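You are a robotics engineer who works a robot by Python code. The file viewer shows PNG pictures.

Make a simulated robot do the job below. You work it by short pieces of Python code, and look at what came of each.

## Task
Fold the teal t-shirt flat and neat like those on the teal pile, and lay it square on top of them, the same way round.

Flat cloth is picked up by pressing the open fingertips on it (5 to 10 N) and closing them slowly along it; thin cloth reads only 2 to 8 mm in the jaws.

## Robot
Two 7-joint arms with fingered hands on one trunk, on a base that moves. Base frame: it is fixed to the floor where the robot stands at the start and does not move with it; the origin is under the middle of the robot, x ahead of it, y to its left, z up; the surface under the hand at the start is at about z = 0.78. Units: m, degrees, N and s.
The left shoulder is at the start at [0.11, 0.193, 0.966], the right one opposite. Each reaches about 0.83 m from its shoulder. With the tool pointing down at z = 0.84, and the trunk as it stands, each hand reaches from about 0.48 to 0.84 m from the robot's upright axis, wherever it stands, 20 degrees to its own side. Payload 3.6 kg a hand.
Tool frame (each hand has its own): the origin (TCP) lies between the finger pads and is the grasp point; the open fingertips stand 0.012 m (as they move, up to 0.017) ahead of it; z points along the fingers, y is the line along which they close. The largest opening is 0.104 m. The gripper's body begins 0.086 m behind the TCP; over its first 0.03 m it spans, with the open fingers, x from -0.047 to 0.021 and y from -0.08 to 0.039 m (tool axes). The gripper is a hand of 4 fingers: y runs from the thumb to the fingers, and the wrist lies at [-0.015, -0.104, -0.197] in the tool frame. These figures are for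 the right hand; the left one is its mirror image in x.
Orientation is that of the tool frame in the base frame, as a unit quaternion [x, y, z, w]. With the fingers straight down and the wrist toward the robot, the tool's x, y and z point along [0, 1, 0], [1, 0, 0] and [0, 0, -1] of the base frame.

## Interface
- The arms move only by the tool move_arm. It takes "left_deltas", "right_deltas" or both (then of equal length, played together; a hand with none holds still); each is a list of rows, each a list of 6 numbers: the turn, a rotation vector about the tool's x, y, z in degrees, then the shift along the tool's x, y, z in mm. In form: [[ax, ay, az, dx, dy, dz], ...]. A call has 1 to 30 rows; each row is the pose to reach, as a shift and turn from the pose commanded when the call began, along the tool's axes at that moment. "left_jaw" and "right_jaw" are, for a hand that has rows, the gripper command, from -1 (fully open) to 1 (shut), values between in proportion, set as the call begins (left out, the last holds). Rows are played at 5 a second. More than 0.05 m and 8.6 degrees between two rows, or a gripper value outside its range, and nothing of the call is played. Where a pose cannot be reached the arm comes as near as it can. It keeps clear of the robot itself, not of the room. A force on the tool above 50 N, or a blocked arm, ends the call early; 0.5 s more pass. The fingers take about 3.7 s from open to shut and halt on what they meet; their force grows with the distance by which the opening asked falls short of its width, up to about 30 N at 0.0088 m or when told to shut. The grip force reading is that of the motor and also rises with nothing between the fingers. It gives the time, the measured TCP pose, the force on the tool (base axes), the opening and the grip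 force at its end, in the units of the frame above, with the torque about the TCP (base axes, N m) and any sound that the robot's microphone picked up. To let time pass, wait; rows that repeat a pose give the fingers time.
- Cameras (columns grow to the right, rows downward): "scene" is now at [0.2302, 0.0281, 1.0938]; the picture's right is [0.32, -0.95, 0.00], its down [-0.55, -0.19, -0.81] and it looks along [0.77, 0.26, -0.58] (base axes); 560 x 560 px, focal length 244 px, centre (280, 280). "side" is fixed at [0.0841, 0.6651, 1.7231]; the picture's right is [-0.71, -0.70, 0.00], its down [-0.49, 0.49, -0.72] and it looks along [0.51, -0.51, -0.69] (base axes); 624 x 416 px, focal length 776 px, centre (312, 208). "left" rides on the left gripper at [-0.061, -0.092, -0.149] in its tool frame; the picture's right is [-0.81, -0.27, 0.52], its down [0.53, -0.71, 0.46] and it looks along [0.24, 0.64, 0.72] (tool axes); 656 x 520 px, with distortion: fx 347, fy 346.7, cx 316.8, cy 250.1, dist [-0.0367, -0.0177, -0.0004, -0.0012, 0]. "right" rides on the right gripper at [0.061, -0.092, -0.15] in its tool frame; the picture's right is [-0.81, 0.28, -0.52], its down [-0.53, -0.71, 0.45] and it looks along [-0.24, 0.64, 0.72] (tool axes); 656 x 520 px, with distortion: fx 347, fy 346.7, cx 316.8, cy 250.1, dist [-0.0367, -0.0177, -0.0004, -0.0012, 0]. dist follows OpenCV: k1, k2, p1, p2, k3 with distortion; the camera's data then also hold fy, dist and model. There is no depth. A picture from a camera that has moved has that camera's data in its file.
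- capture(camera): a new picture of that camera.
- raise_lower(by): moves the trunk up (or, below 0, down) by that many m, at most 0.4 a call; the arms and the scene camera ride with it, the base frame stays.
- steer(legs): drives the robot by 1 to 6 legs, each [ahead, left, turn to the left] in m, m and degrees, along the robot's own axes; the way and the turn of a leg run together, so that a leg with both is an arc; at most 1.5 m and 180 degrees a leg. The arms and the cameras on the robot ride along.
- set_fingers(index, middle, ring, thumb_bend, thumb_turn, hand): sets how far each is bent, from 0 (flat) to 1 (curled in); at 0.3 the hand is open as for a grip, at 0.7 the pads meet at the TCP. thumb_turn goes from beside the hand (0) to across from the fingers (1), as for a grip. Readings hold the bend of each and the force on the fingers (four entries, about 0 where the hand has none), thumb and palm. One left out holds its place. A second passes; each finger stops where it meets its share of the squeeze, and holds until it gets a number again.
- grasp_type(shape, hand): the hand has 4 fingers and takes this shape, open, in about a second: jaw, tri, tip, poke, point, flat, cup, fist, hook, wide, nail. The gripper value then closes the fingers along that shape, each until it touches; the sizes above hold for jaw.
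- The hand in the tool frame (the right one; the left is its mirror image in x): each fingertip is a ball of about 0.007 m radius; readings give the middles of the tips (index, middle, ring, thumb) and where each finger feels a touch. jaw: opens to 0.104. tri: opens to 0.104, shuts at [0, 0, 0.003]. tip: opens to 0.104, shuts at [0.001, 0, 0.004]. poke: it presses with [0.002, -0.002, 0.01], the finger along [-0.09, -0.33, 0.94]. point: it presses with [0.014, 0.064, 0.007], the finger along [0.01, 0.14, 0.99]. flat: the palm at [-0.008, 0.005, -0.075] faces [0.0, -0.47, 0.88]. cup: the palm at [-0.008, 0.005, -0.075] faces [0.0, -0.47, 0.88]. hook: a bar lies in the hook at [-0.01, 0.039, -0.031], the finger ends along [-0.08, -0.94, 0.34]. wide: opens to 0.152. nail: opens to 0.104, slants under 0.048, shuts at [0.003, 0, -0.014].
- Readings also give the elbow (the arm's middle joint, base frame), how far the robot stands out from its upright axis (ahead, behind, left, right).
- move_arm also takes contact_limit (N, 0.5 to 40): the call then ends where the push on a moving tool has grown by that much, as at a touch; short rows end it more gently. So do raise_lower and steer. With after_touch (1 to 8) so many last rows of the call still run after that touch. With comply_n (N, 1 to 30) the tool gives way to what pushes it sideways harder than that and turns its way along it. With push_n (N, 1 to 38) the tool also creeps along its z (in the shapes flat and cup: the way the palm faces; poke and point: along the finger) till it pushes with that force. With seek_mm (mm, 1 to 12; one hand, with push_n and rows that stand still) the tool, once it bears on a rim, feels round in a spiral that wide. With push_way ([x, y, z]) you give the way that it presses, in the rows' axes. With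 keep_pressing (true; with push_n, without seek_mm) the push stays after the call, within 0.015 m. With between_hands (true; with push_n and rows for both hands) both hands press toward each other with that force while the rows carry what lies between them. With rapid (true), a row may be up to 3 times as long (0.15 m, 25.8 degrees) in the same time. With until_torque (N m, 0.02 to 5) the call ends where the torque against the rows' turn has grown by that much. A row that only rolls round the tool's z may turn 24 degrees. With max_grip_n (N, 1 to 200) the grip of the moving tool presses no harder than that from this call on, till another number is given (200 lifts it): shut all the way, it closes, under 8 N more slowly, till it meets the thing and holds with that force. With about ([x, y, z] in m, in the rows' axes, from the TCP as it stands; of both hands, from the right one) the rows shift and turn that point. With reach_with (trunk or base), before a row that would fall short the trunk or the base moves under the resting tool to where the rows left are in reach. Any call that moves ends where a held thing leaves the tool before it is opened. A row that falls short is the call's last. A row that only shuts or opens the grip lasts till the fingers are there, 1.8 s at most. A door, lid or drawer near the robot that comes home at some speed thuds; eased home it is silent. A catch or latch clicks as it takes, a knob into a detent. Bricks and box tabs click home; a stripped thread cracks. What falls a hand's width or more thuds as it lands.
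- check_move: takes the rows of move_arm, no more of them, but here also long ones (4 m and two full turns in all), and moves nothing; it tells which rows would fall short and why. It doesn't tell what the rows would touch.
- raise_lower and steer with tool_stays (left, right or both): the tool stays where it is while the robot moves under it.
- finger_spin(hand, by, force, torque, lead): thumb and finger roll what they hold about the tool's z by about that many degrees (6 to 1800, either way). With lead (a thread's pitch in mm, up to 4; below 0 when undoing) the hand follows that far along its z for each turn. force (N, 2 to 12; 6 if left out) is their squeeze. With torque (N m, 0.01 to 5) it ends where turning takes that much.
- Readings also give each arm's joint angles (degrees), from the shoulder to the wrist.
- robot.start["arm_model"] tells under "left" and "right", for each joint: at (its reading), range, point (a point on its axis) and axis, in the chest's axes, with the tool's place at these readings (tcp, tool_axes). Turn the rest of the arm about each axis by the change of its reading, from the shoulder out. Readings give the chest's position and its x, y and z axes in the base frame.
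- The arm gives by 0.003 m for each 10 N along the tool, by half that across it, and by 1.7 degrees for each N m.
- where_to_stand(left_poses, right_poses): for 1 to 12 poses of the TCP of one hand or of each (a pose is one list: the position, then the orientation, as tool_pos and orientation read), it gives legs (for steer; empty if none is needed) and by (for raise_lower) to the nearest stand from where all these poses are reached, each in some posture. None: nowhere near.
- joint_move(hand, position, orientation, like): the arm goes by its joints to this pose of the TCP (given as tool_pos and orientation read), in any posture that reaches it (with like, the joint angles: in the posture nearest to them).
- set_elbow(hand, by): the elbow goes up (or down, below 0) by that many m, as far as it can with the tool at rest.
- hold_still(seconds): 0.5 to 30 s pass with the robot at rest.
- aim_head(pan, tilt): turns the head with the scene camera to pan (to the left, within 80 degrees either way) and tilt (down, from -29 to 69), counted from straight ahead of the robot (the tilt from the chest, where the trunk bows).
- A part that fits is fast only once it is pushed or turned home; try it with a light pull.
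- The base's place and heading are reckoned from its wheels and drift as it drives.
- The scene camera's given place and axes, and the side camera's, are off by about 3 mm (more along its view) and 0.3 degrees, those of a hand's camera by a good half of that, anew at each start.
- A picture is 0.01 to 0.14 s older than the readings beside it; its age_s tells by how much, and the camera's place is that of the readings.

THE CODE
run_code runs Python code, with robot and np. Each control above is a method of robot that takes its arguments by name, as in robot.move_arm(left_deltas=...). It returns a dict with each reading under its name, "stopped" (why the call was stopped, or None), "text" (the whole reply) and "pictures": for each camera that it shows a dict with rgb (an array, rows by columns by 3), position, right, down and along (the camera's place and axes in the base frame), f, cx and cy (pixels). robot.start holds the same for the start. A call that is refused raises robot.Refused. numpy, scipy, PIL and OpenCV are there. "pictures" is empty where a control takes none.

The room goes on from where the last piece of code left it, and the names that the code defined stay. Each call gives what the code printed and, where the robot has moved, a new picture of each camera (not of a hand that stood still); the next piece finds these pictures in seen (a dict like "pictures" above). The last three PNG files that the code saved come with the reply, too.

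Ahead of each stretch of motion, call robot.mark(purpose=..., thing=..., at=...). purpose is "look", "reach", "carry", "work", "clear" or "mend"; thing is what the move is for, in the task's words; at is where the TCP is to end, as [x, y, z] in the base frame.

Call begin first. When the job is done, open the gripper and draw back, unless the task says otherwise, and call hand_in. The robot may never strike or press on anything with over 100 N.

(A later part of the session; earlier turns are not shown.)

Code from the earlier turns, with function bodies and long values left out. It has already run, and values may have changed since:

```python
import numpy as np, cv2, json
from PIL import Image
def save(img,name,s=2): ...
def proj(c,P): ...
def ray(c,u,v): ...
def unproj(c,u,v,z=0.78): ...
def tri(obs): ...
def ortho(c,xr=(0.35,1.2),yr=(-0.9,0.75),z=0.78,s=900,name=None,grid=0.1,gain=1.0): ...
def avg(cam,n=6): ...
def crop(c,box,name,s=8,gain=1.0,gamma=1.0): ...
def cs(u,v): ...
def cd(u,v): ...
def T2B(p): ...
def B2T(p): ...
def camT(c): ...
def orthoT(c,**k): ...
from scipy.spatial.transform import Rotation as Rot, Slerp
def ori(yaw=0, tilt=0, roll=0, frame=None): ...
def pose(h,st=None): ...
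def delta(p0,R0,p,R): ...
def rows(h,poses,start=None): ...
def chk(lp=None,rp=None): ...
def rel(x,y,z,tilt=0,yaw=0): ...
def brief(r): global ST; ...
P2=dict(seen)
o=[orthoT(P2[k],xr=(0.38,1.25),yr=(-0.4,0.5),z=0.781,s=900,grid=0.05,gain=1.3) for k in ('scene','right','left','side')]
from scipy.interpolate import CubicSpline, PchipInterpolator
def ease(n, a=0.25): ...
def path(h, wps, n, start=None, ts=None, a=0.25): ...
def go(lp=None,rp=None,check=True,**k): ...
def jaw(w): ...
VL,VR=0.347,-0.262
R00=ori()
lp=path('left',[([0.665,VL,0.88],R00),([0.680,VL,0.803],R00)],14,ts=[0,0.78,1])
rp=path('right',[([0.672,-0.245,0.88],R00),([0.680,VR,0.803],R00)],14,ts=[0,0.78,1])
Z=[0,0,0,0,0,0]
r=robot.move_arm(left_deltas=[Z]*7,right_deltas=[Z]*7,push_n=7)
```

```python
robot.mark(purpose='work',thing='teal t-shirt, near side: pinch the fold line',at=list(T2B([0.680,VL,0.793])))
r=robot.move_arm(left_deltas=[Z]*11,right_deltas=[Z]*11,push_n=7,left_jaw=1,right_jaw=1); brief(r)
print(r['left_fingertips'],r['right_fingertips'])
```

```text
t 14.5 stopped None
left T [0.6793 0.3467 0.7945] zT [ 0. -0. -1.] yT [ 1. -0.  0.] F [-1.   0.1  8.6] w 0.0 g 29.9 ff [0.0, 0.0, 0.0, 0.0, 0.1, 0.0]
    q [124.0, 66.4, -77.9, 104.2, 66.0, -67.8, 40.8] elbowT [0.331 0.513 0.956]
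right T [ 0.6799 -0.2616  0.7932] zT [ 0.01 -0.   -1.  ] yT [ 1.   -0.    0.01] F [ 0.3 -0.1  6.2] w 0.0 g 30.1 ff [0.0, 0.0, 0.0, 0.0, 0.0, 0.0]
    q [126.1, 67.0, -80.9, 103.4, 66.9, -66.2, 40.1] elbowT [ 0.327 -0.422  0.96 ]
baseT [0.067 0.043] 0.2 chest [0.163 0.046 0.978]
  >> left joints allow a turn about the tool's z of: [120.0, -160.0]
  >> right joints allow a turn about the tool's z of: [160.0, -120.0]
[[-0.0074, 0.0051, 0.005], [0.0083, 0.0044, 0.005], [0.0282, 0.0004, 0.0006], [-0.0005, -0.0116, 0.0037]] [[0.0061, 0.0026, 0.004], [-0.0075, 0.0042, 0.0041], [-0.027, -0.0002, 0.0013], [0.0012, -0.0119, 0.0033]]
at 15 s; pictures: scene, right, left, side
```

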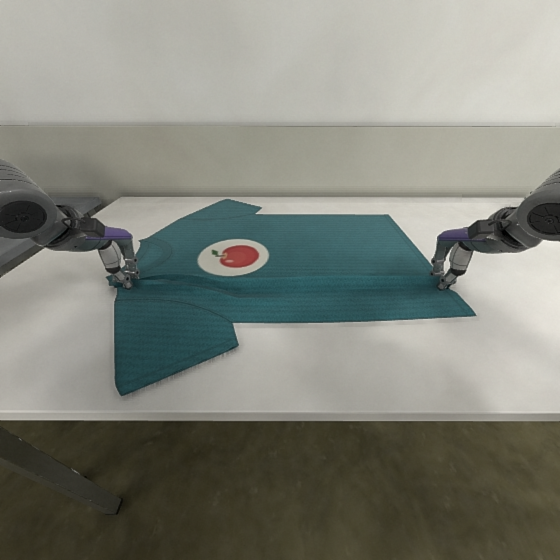

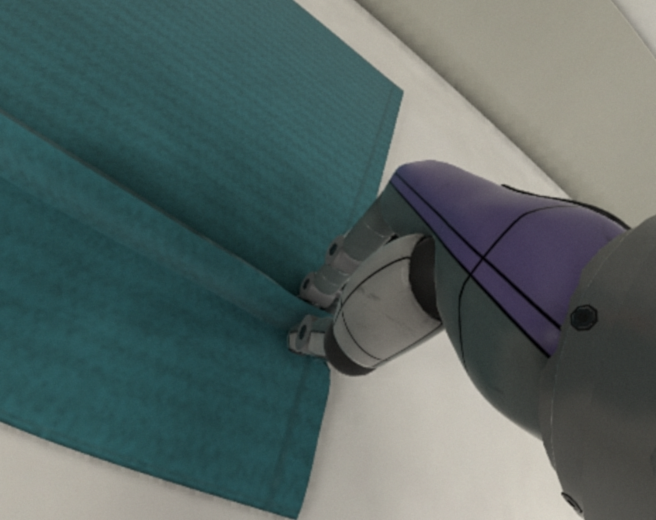

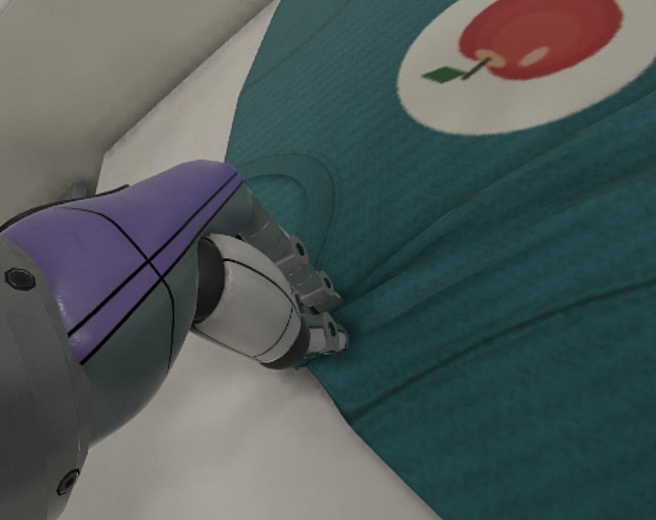

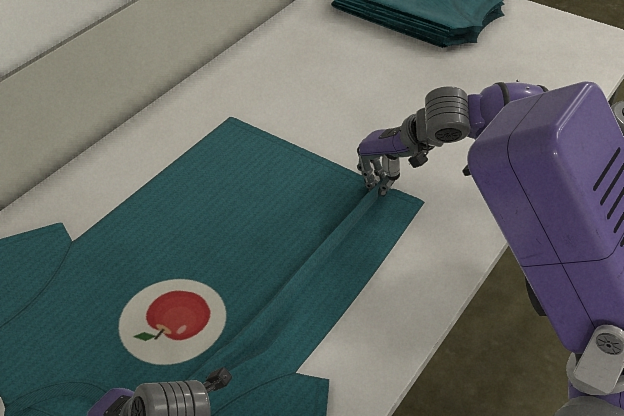

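```python
P3=dict(seen)
robot.mark(purpose='work',thing='teal t-shirt: fold the near side under',at=list(T2B([0.775,VL,1.05])))
lp=path('left',[([0.695,VL+0.001,0.865],R00)],7)
rp=path('right',[([0.695,VR-0.001,0.865],R00)],7)
r=go(lp,rp)
```

```text
t 16.9 stopped None
left T [0.6952 0.3475 0.8602] zT [ 0.  0. -1.] yT [1. 0. 0.] F [-0.4 -1.2 -0.5] w 0.0 g 29.8 ff [0.0, 0.0, 0.0, 0.0, 0.0, 0.1]
    q [130.0, 62.0, -73.4, 97.7, 71.1, -76.3, 35.5] elbowT [0.351 0.501 0.974]
right T [ 0.6952 -0.2643  0.8601] zT [ 0.  0. -1.] yT [ 1. -0.  0.] F [-0.1  0.5  0. ] w 0.0 g 30.0 ff [0.1, 0.1, 0.0, 0.1, 0.1, 0.1]
    q [132.0, 62.9, -76.0, 96.8, 72.3, -74.8, 34.4] elbowT [ 0.346 -0.411  0.978]
baseT [0.067 0.043] 0.2 chest [0.164 0.047 0.978]
  >> left joints allow a turn about the tool's z of: [100.0, -130.0]
  >> right joints allow a turn about the tool's z of: [130.0, -100.0]
at 17 s; pictures: scene, right, left, side
```

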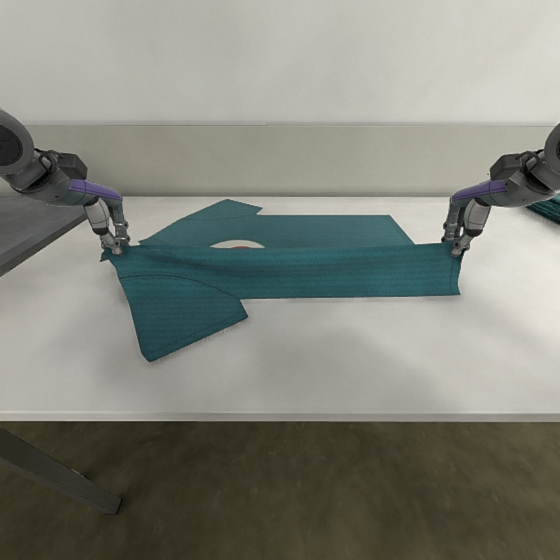

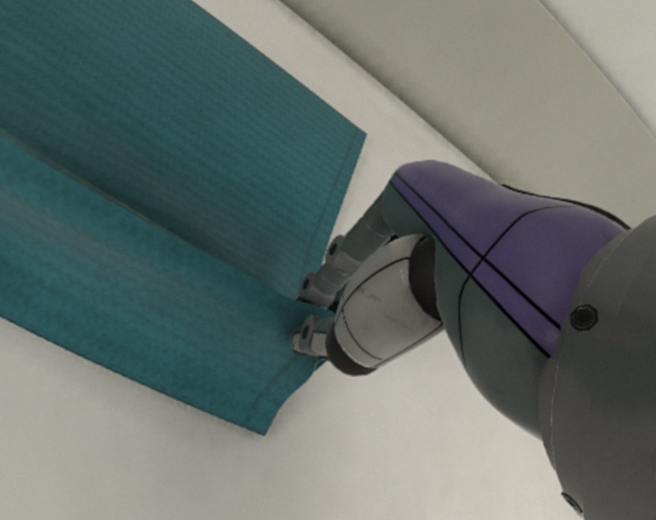

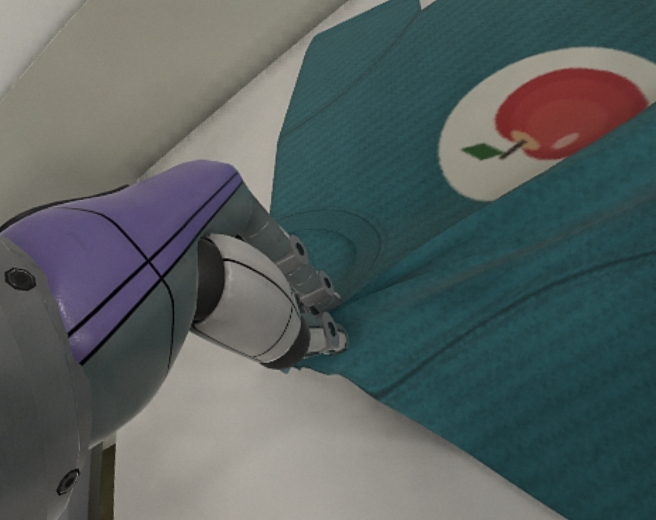

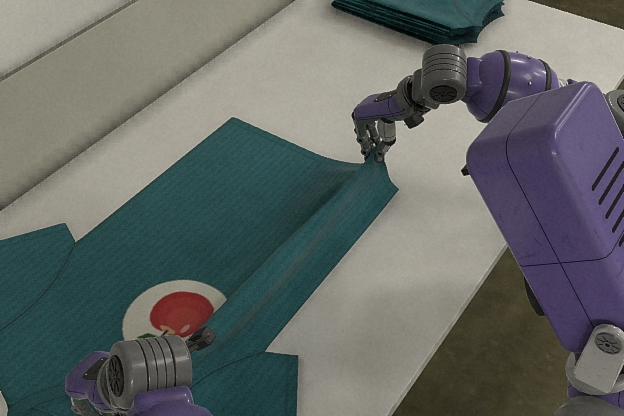

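```python
lp=path('left',[([0.775,VL+0.001,1.045],R00)],13)
rp=path('right',[([0.775,VR-0.002,1.045],R00)],13)
r=go(lp,rp)
```

```text
t 20.2 stopped None
left T [0.7762 0.3479 1.0447] zT [-0. -0. -1.] yT [ 1.  0. -0.] F [-0.  -1.2 -0.8] w 0.0 g 29.9 ff [0.1, 0.1, 0.1, 0.1, 0.0, 0.1]
    q [152.3, 32.6, -71.5, 43.9, 74.1, -88.6, 9.7] elbowT [0.433 0.384 1.081]
right T [ 0.7753 -0.2629  1.0452] zT [ 0.  0. -1.] yT [ 1. -0.  0.] F [ 0.1  1.  -0.4] w 0.0 g 30.6 ff [0.1, 0.1, 0.0, 0.1, 0.0, 0.1]
    q [153.2, 33.0, -73.7, 43.0, 75.9, -87.7, 8.6] elbowT [ 0.43  -0.293  1.084]
baseT [0.067 0.043] 0.2 chest [0.164 0.047 0.979]
  >> left joints allow a turn about the tool's z of: [20.0, -60.0]
  >> right joints allow a turn about the tool's z of: [60.0, -20.0]
at 20 s; pictures: scene, right, left, side
```

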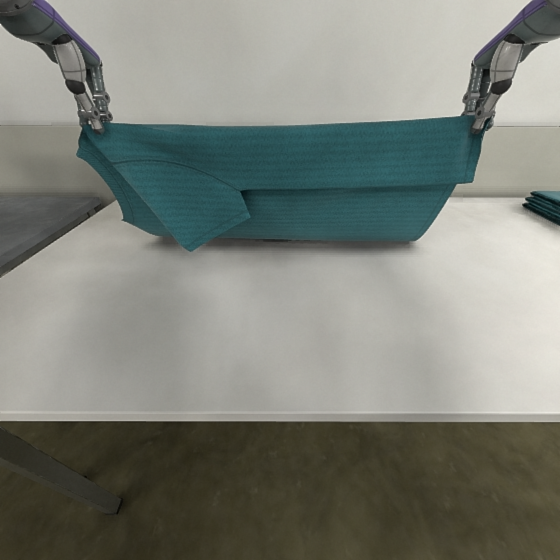

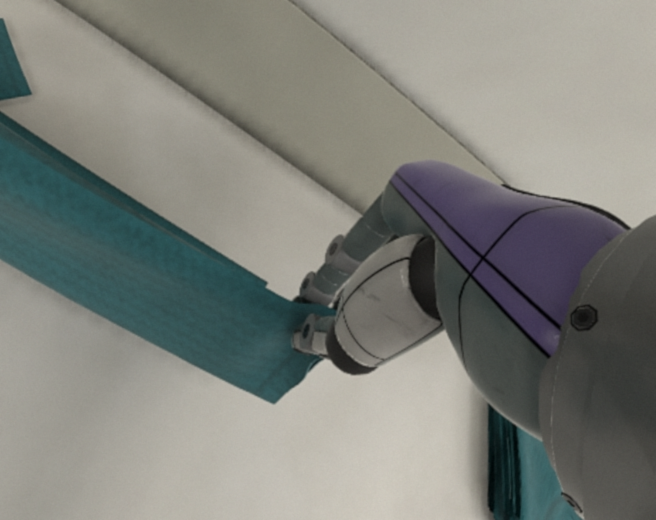

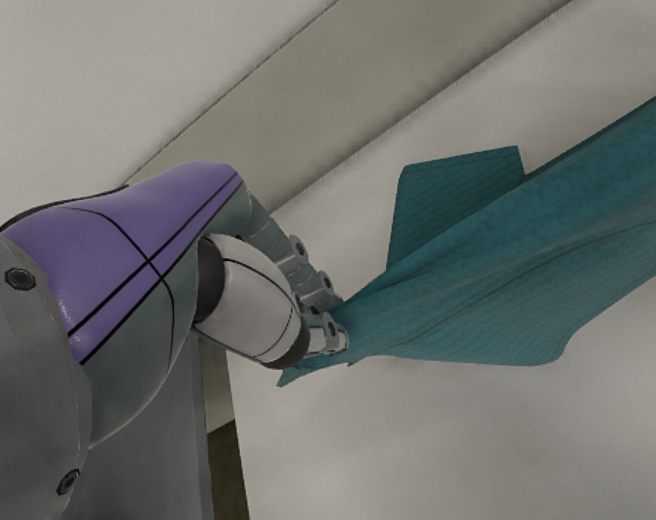

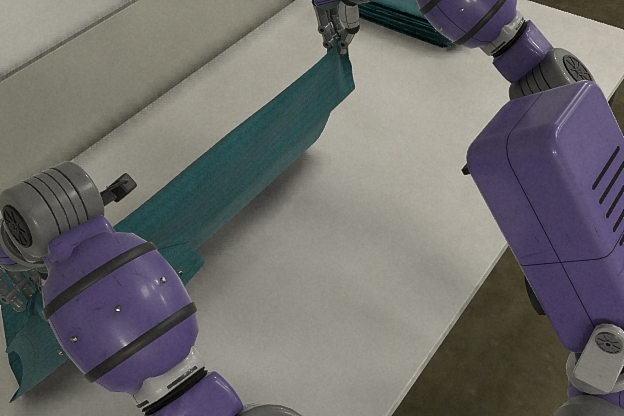

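```python
P4=dict(seen)
def triT(obs):
    p,e=tri(obs); return B2T(p).round(4),e
print('sleeve tip',triT([(P4['scene'],191,251),(P4['left'],556,364)]))
print('sleeve low',triT([(P4['scene'],250,217),(P4['side'],203,264)]))
print('hem corner',triT([(P4['scene'],473,182),(P4['right'],274,403),(P4['side'],354,88)]))
print('neck pt',triT([(P4['scene'],77,155),(P4['left'],279,386),(P4['side'],13,401)]))
for nm,k,u,v in (('far hem','right',266,283),('far sleeve low','right',31,95),('far sleeve low','left',517,146),('far sleeve tip','left',403,167)):
    print(nm,B2T(unproj(P4[k],u,v,0.782)))
crop(P4['scene'],(60,100,300,270),'c1.png',6,1.4,0.8)
for uf,tl in ((0.545,0),(0.545,15),(0.53,15),(0.53,25),(0.52,0)):
    lp=path('left',[([uf,VL,0.80],ori(0,tl))],14); rp=path('right',[([uf,VR,0.80],ori(0,tl))],14)
    print(uf,tl,chk(lp,rp)[:200].split('\n')[0])
```

```text
sleeve tip (array([0.7479, 0.238 , 0.8188]), [array([-1.5,  0.6]), array([ 1.8, -3.2])])
sleeve low (array([0.7558, 0.1071, 0.8902]), [array([-1.1,  1.4]), array([ 0.1, -2.4])])
hem corner (array([ 0.7527, -0.2943,  0.9602]), [array([-2.5, -0.1]), array([2.8, 2.6]), array([0.7, 0.1])])
neck pt (array([0.7708, 0.421 , 0.9817]), [array([-7.2, 11.6]), array([ 4.6, 15.1]), array([ -8.3, -28.6])])
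far hem [ 0.9468 -0.2879  0.782 ]
far sleeve low [1.0039 0.1031 0.782 ]
far sleeve low [1.008  0.1032 0.782 ]
far sleeve tip [1.0971 0.2387 0.782 ]
0.545 0 every row is in reach
0.545 15 every row is in reach
0.53 15 left hand would fall short: row 13, 14 (row 13: joint 4 at its end (1 is at the shoulder); short by 0.005 m and 0.0 degrees; the last pose is in reach with the trunk moved by 0.05 m; with reach_with t
0.53 25 left hand would fall short: row 12, 13, 14 (row 12: joint 4 at its end (1 is at the shoulder); short by 0.018 m and 1.0 degrees; the last pose is in reach with the trunk moved by 0.1 m; with reach_wit
0.52 0 every row is in reach
at 21 s; pictures: scene, side, c1.png
```

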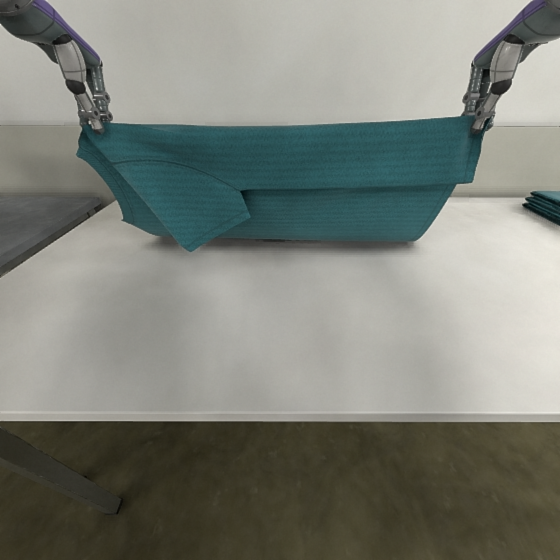

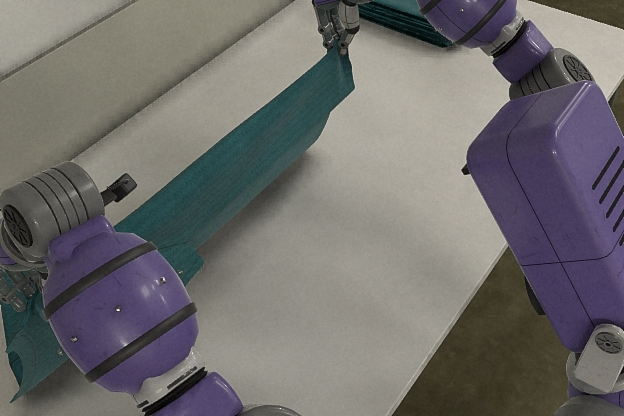

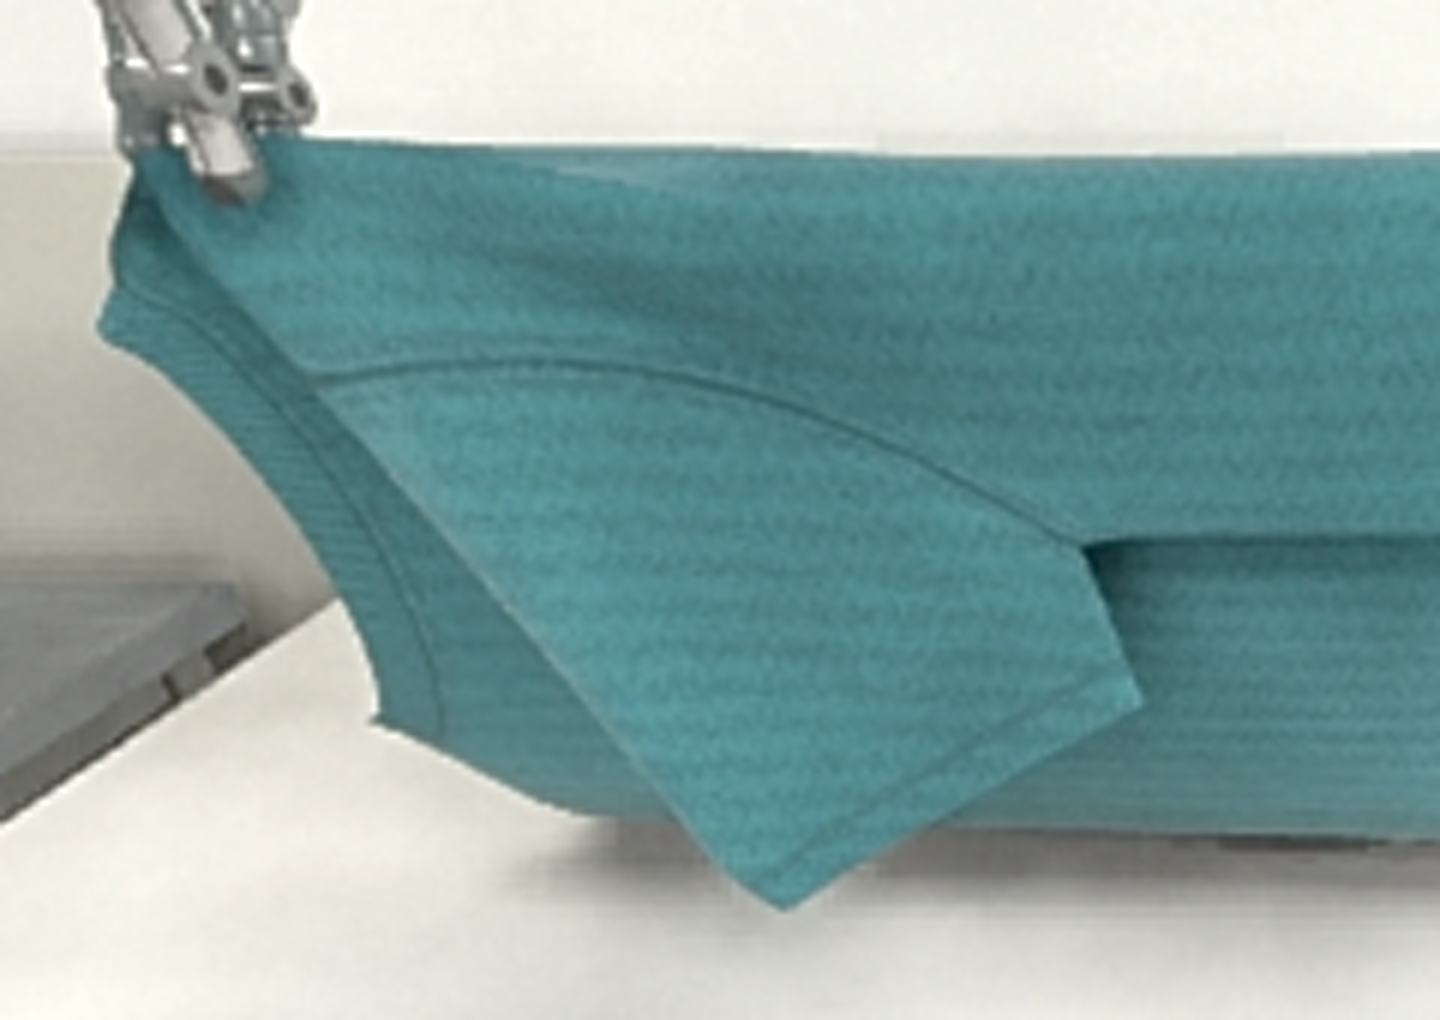

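```python
robot.mark(purpose='work',thing='teal t-shirt: fold the near side under',at=list(T2B([0.52,VL,0.80])))
W=[(0.795,1.020),(0.785,1.005),(0.745,0.985),(0.68,0.945)]
lp=path('left',[([u,VL+0.001,z],R00) for u,z in W],14,ts=[0,0.045,0.07,0.115,0.185])
rp=path('right',[([u,VR-0.002,z],R00) for u,z in W],14,ts=[0,0.045,0.07,0.115,0.185])
r=go(lp,rp)
```

```text
t 24.2 stopped None
left T [0.6797 0.349  0.945 ] zT [-0.    0.01 -1.  ] yT [ 1.  0. -0.] F [ 0.  -1.5 -0.3] w 0.0 g 30.1 ff [0.0, 0.0, 0.1, 0.0, 0.1, 0.0]
    q [140.3, 59.8, -71.0, 94.4, 76.4, -87.0, 32.6] elbowT [0.356 0.494 1.006]
right T [ 0.68   -0.2644  0.9449] zT [ 0.  0. -1.] yT [ 1. -0.  0.] F [ 0.1  1.2 -0.4] w 0.0 g 29.8 ff [0.0, 0.0, 0.0, 0.0, 0.1, 0.0]
    q [141.9, 60.6, -73.2, 93.4, 77.7, -85.5, 31.5] elbowT [ 0.351 -0.404  1.009]
baseT [0.067 0.043] 0.2 chest [0.164 0.047 0.976]
  >> left joints allow a turn about the tool's z of: [90.0, -120.0]
  >> right joints allow a turn about the tool's z of: [120.0, -90.0]
at 24 s; pictures: scene, right, left, side
```

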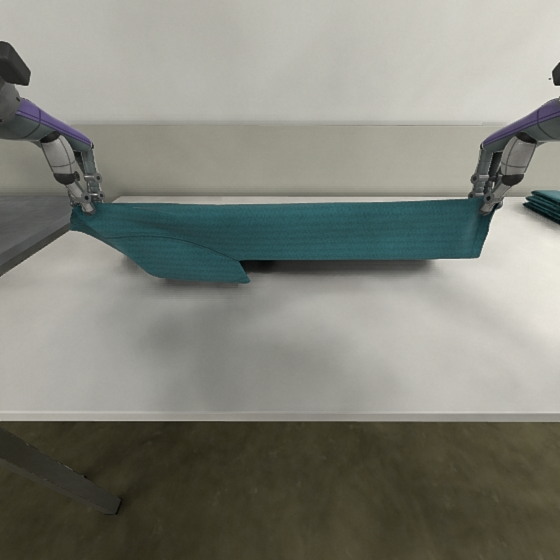

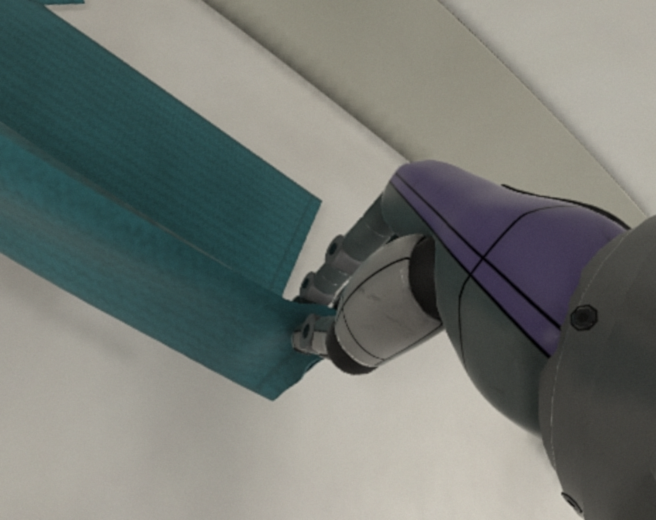

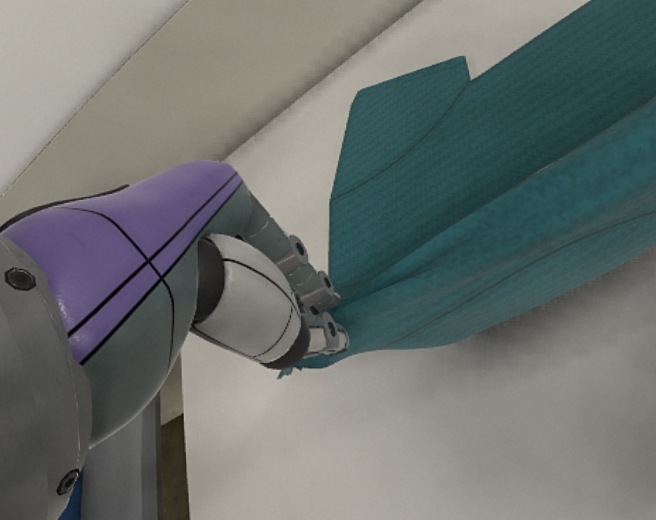

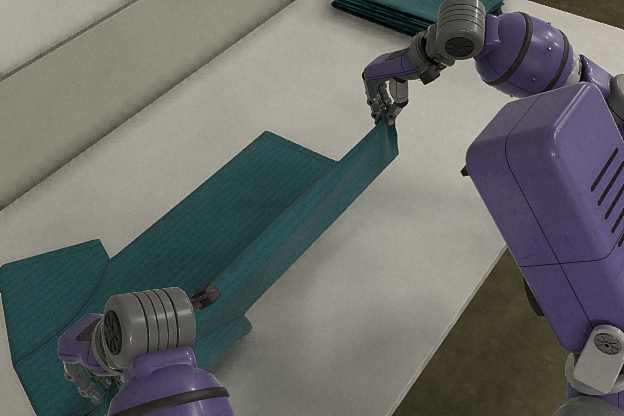

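```python
W=[(0.652,0.905),(0.625,0.868),(0.58,0.841),(0.54,0.814),(0.517,0.800)]
lp=path('left',[([u,VL+0.001,z],R00) for u,z in W],16)
rp=path('right',[([u,VR-0.002,z],R00) for u,z in W],16)
r=go(lp,rp)
```

```text
t 28.2 stopped None
left T [0.5172 0.3467 0.8012] zT [ 0. -0. -1.] yT [1. 0. 0.] F [ 0.1 -1.2  0.4] w 0.0 g 30.2 ff [0.1, 0.1, 0.0, 0.0, 0.0, 0.1]
    q [121.1, 92.4, -73.6, 139.1, 68.0, -69.9, 51.0] elbowT [0.196 0.552 0.971]
right T [ 0.5162 -0.2652  0.8012] zT [ 0.  0. -1.] yT [1.   0.01 0.  ] F [0.5 0.9 0.8] w 0.0 g 30.1 ff [0.0, 0.0, 0.0, 0.0, 0.1, 0.0]
    q [125.2, 94.0, -77.8, 137.9, 69.3, -68.6, 47.7] elbowT [ 0.186 -0.46   0.971]
baseT [0.067 0.043] 0.2 chest [0.164 0.047 0.978]
  >> left joints allow a turn about the tool's z of: [220.0, -120.0]
  >> right joints allow a turn about the tool's z of: [120.0, -220.0]
at 28 s; pictures: scene, right, left, side
```

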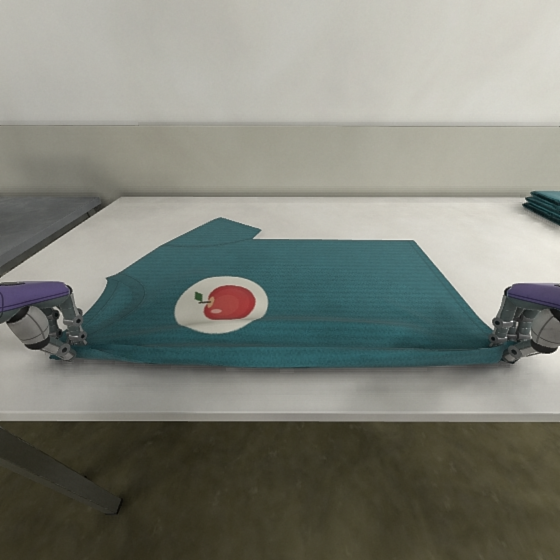

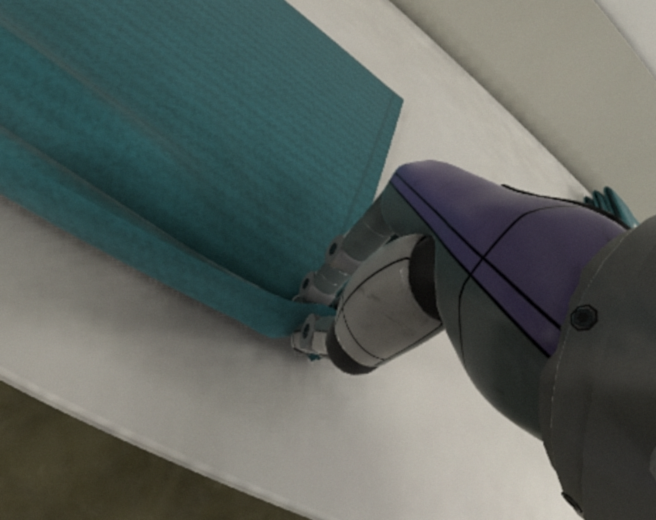

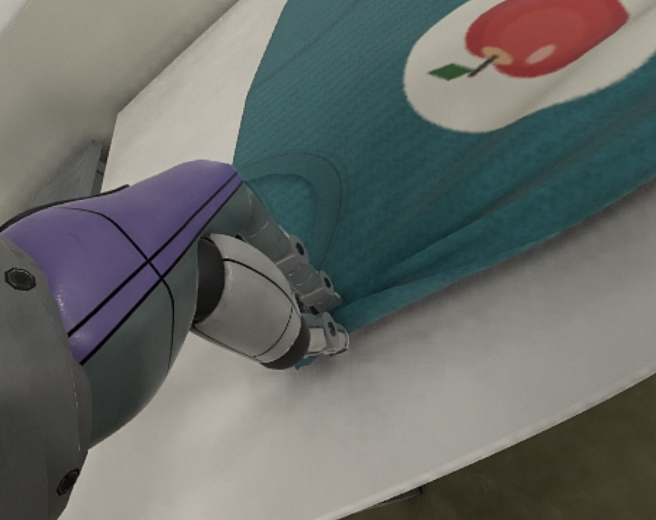

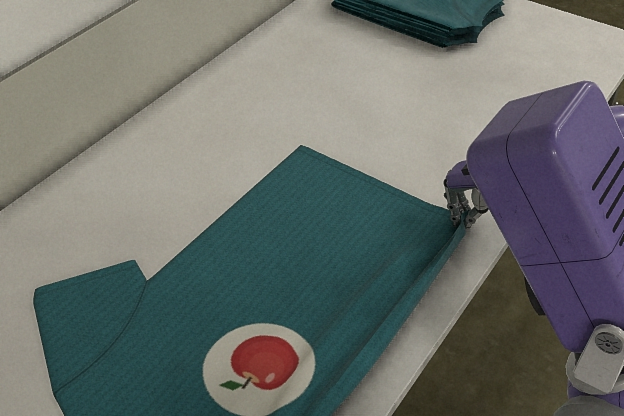

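```python
P5=dict(seen)
sc=avg('scene',8); sd=avg('side',8); lf=avg('left',8)
crop(sc,(30,200,330,390),'c1.png',5,1.5,1.0)
crop(sd,(150,200,480,416),'c2.png',4,2.2,1.0)
crop(lf,(250,0,656,380),'c3.png',3,2.2,1.0)
```

```text
at 28 s; pictures: c1.png, c2.png, c3.png
```

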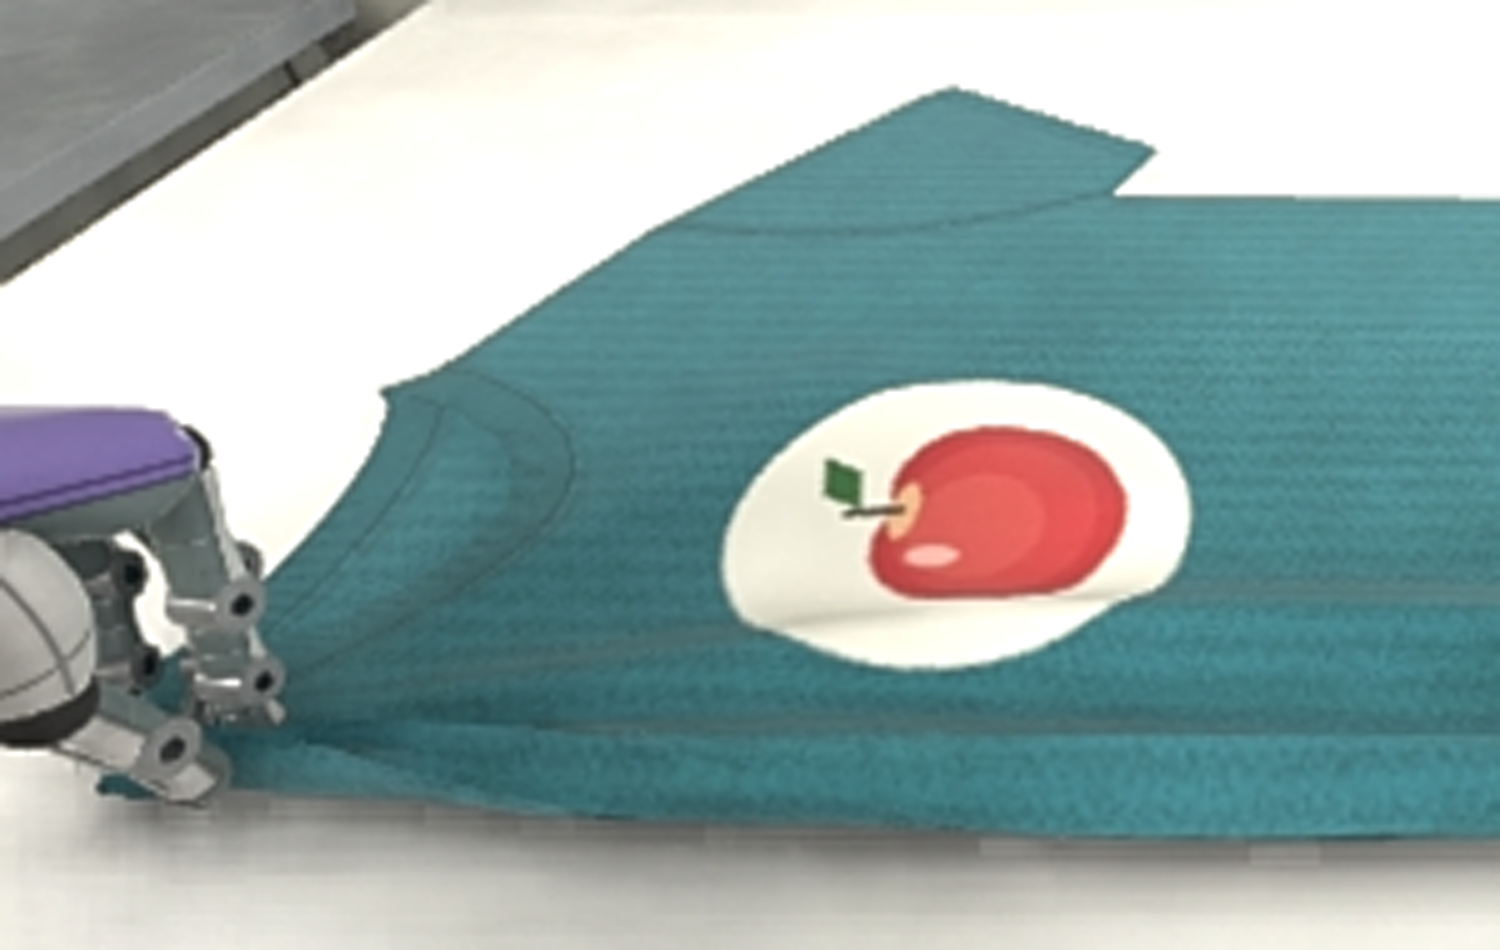

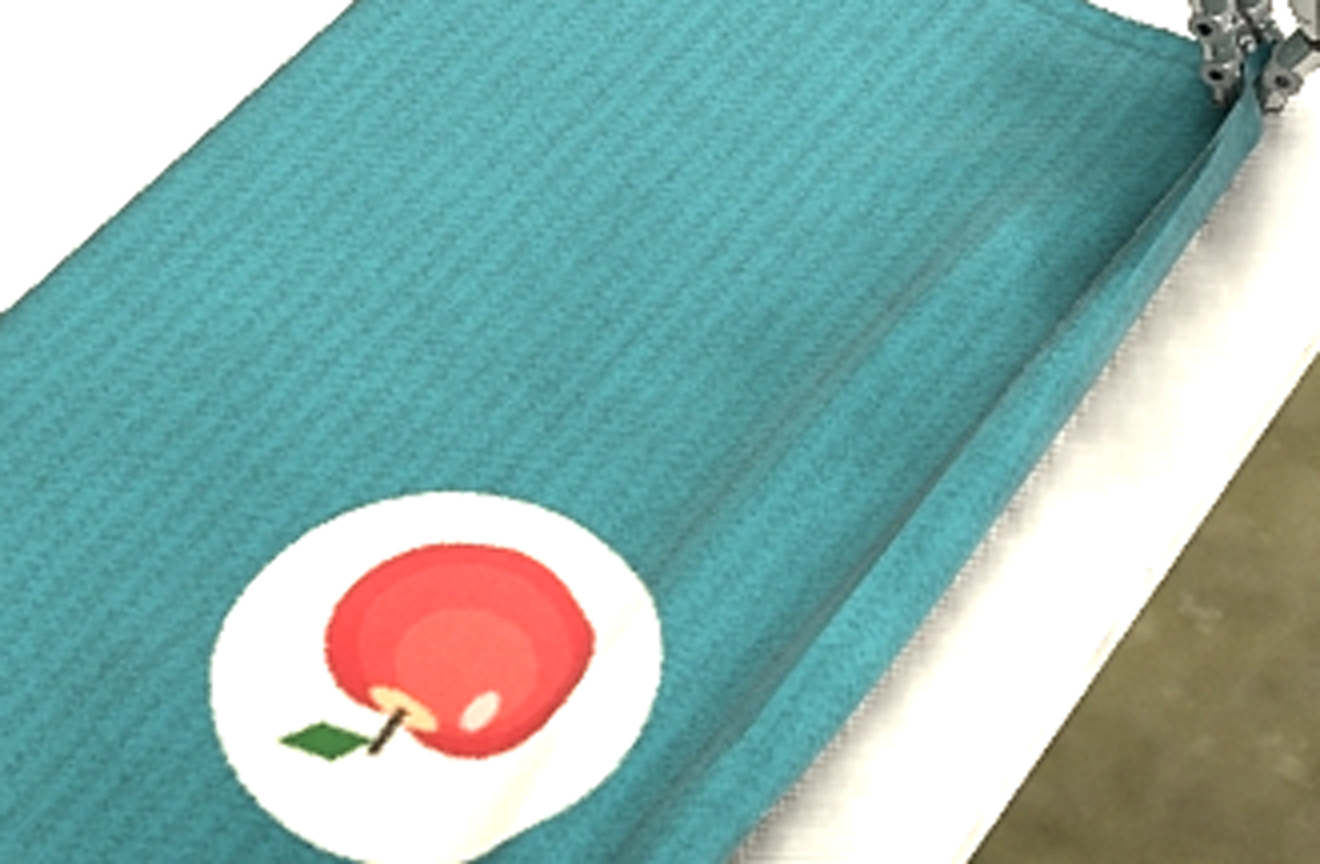

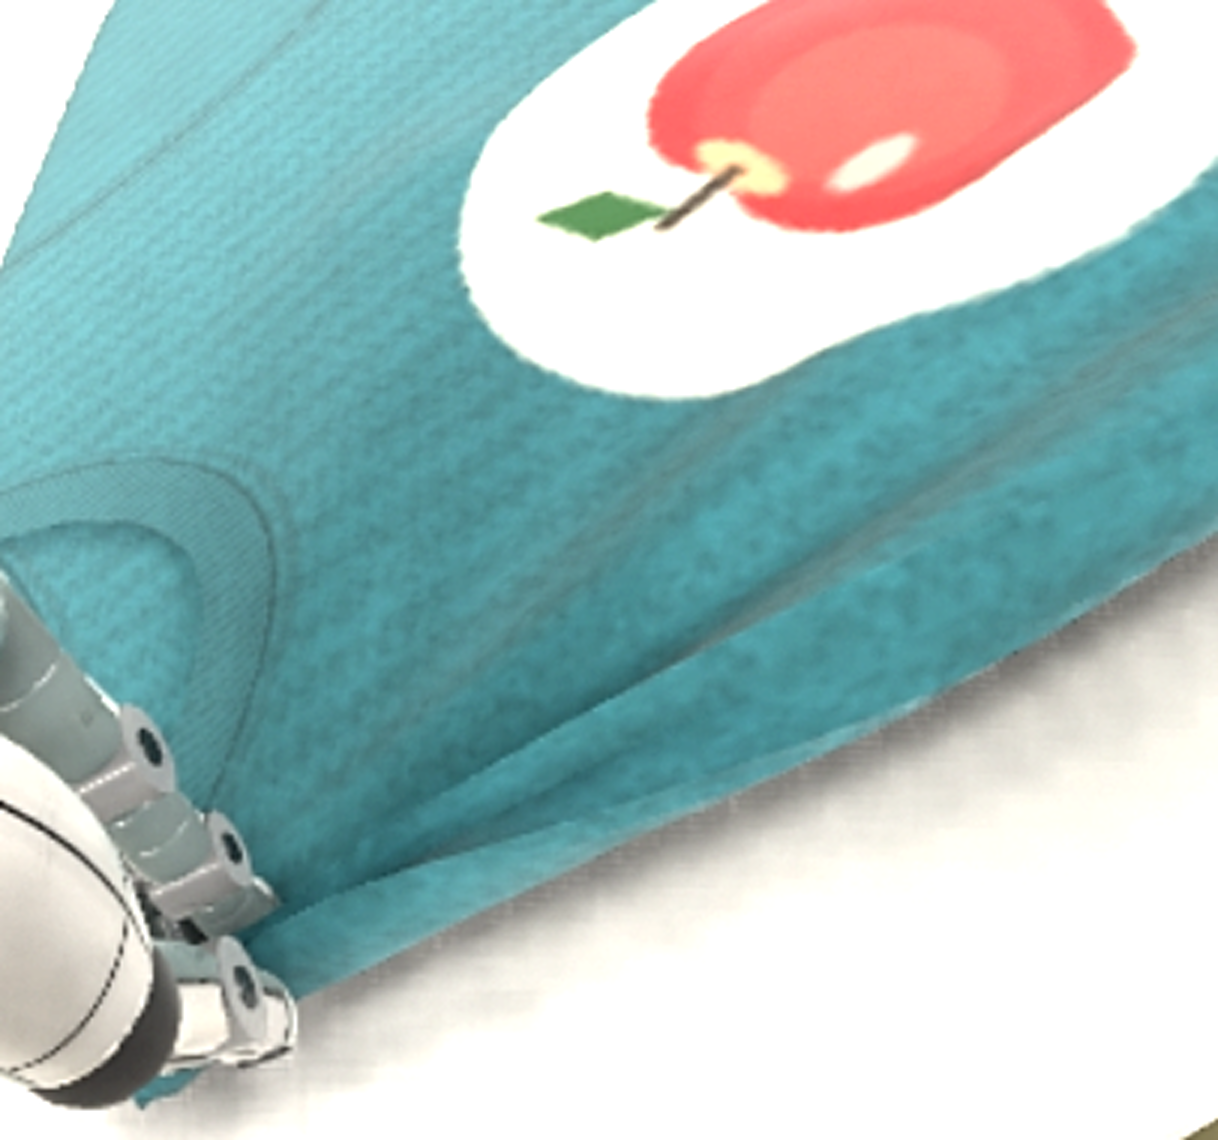

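```python
robot.mark(purpose='clear',thing='teal t-shirt, near fold',at=list(T2B([0.53,VL,0.89])))
def relpath(h,v):
    W=[(0.517-0.013*(i+1)/8,0.801+0.003*(i+1)/8) for i in range(8)]+[(0.503,0.810),(0.504,0.824),(0.508,0.845),(0.518,0.868),(0.533,0.884),(0.545,0.89)]
    return [(T2B([u,v,z]),R00) for u,z in W]
r=go(relpath('left',VL),relpath('right',VR-0.002),left_jaw=jaw(0.06),right_jaw=jaw(0.06))
```

```text
t 31.5 stopped None
left T [0.545  0.3476 0.8889] zT [-0.01 -0.01 -1.  ] yT [ 1.   -0.   -0.01] F [-0.3 -0.3 -0.1] w 0.0597 g 0.1 ff [0.1, 0.0, 0.1, 0.0, 0.0, 0.2]
    q [127.4, 83.0, -62.3, 128.4, 79.9, -84.1, 45.0] elbowT [0.243 0.545 0.981]
right T [ 0.5455 -0.2639  0.889 ] zT [-0.  0. -1.] yT [ 1. -0. -0.] F [ 0.1  0.1 -0.2] w 0.0598 g 0.0 ff [0.0, 0.0, 0.0, 0.1, 0.0, 0.1]
    q [130.9, 84.0, -66.3, 127.6, 80.2, -83.0, 43.5] elbowT [ 0.236 -0.453  0.983]
baseT [0.067 0.043] 0.2 chest [0.162 0.047 0.982]
  >> left joints allow a turn about the tool's z of: [170.0, -80.0]
  >> right joints allow a turn about the tool's z of: [80.0, -170.0]
at 31 s; pictures: scene, right, left, side
```

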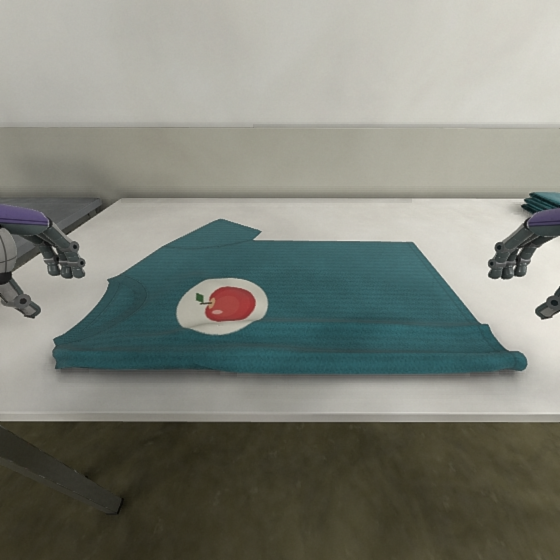

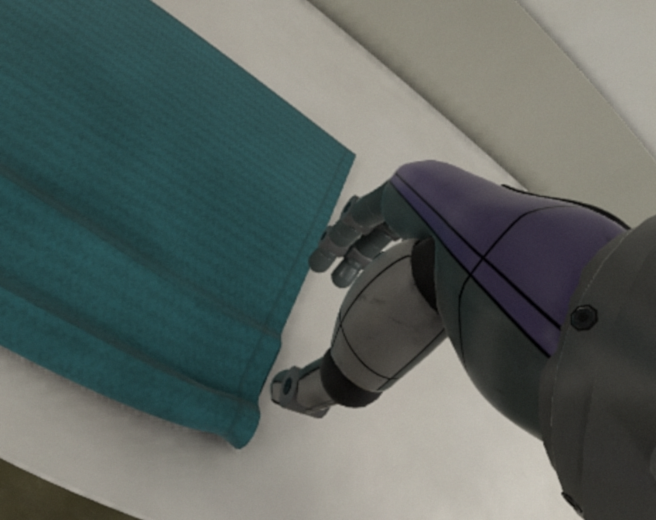

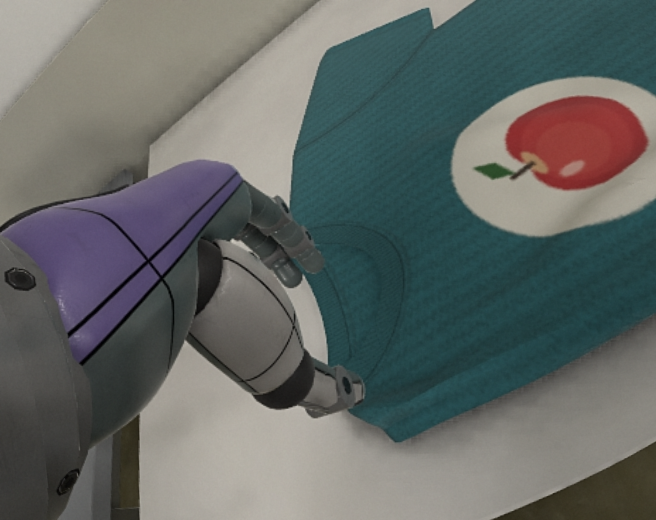

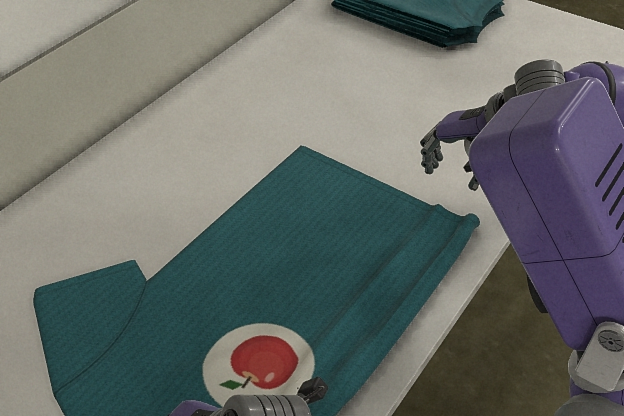

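```python
P6={k:avg(k,6) for k in ('scene','right','left','side')}
o=[orthoT(P6[k],xr=(0.42,1.08),yr=(-0.38,0.48),z=0.785,s=950,grid=0.05,gain=1.6) for k in ('scene','right','left','side')]
Image.fromarray(np.vstack([np.hstack(o[:2]),np.hstack(o[2:])])).save('ortho.png')
crop(P6['side'],(380,170,500,270),'c1.png',10,2.2,1.0)
crop(P6['right'],(100,260,330,470),'c2.png',5,2.2,1.0)
```

```text
at 31 s; pictures: ortho.png, c1.png, c2.png
```

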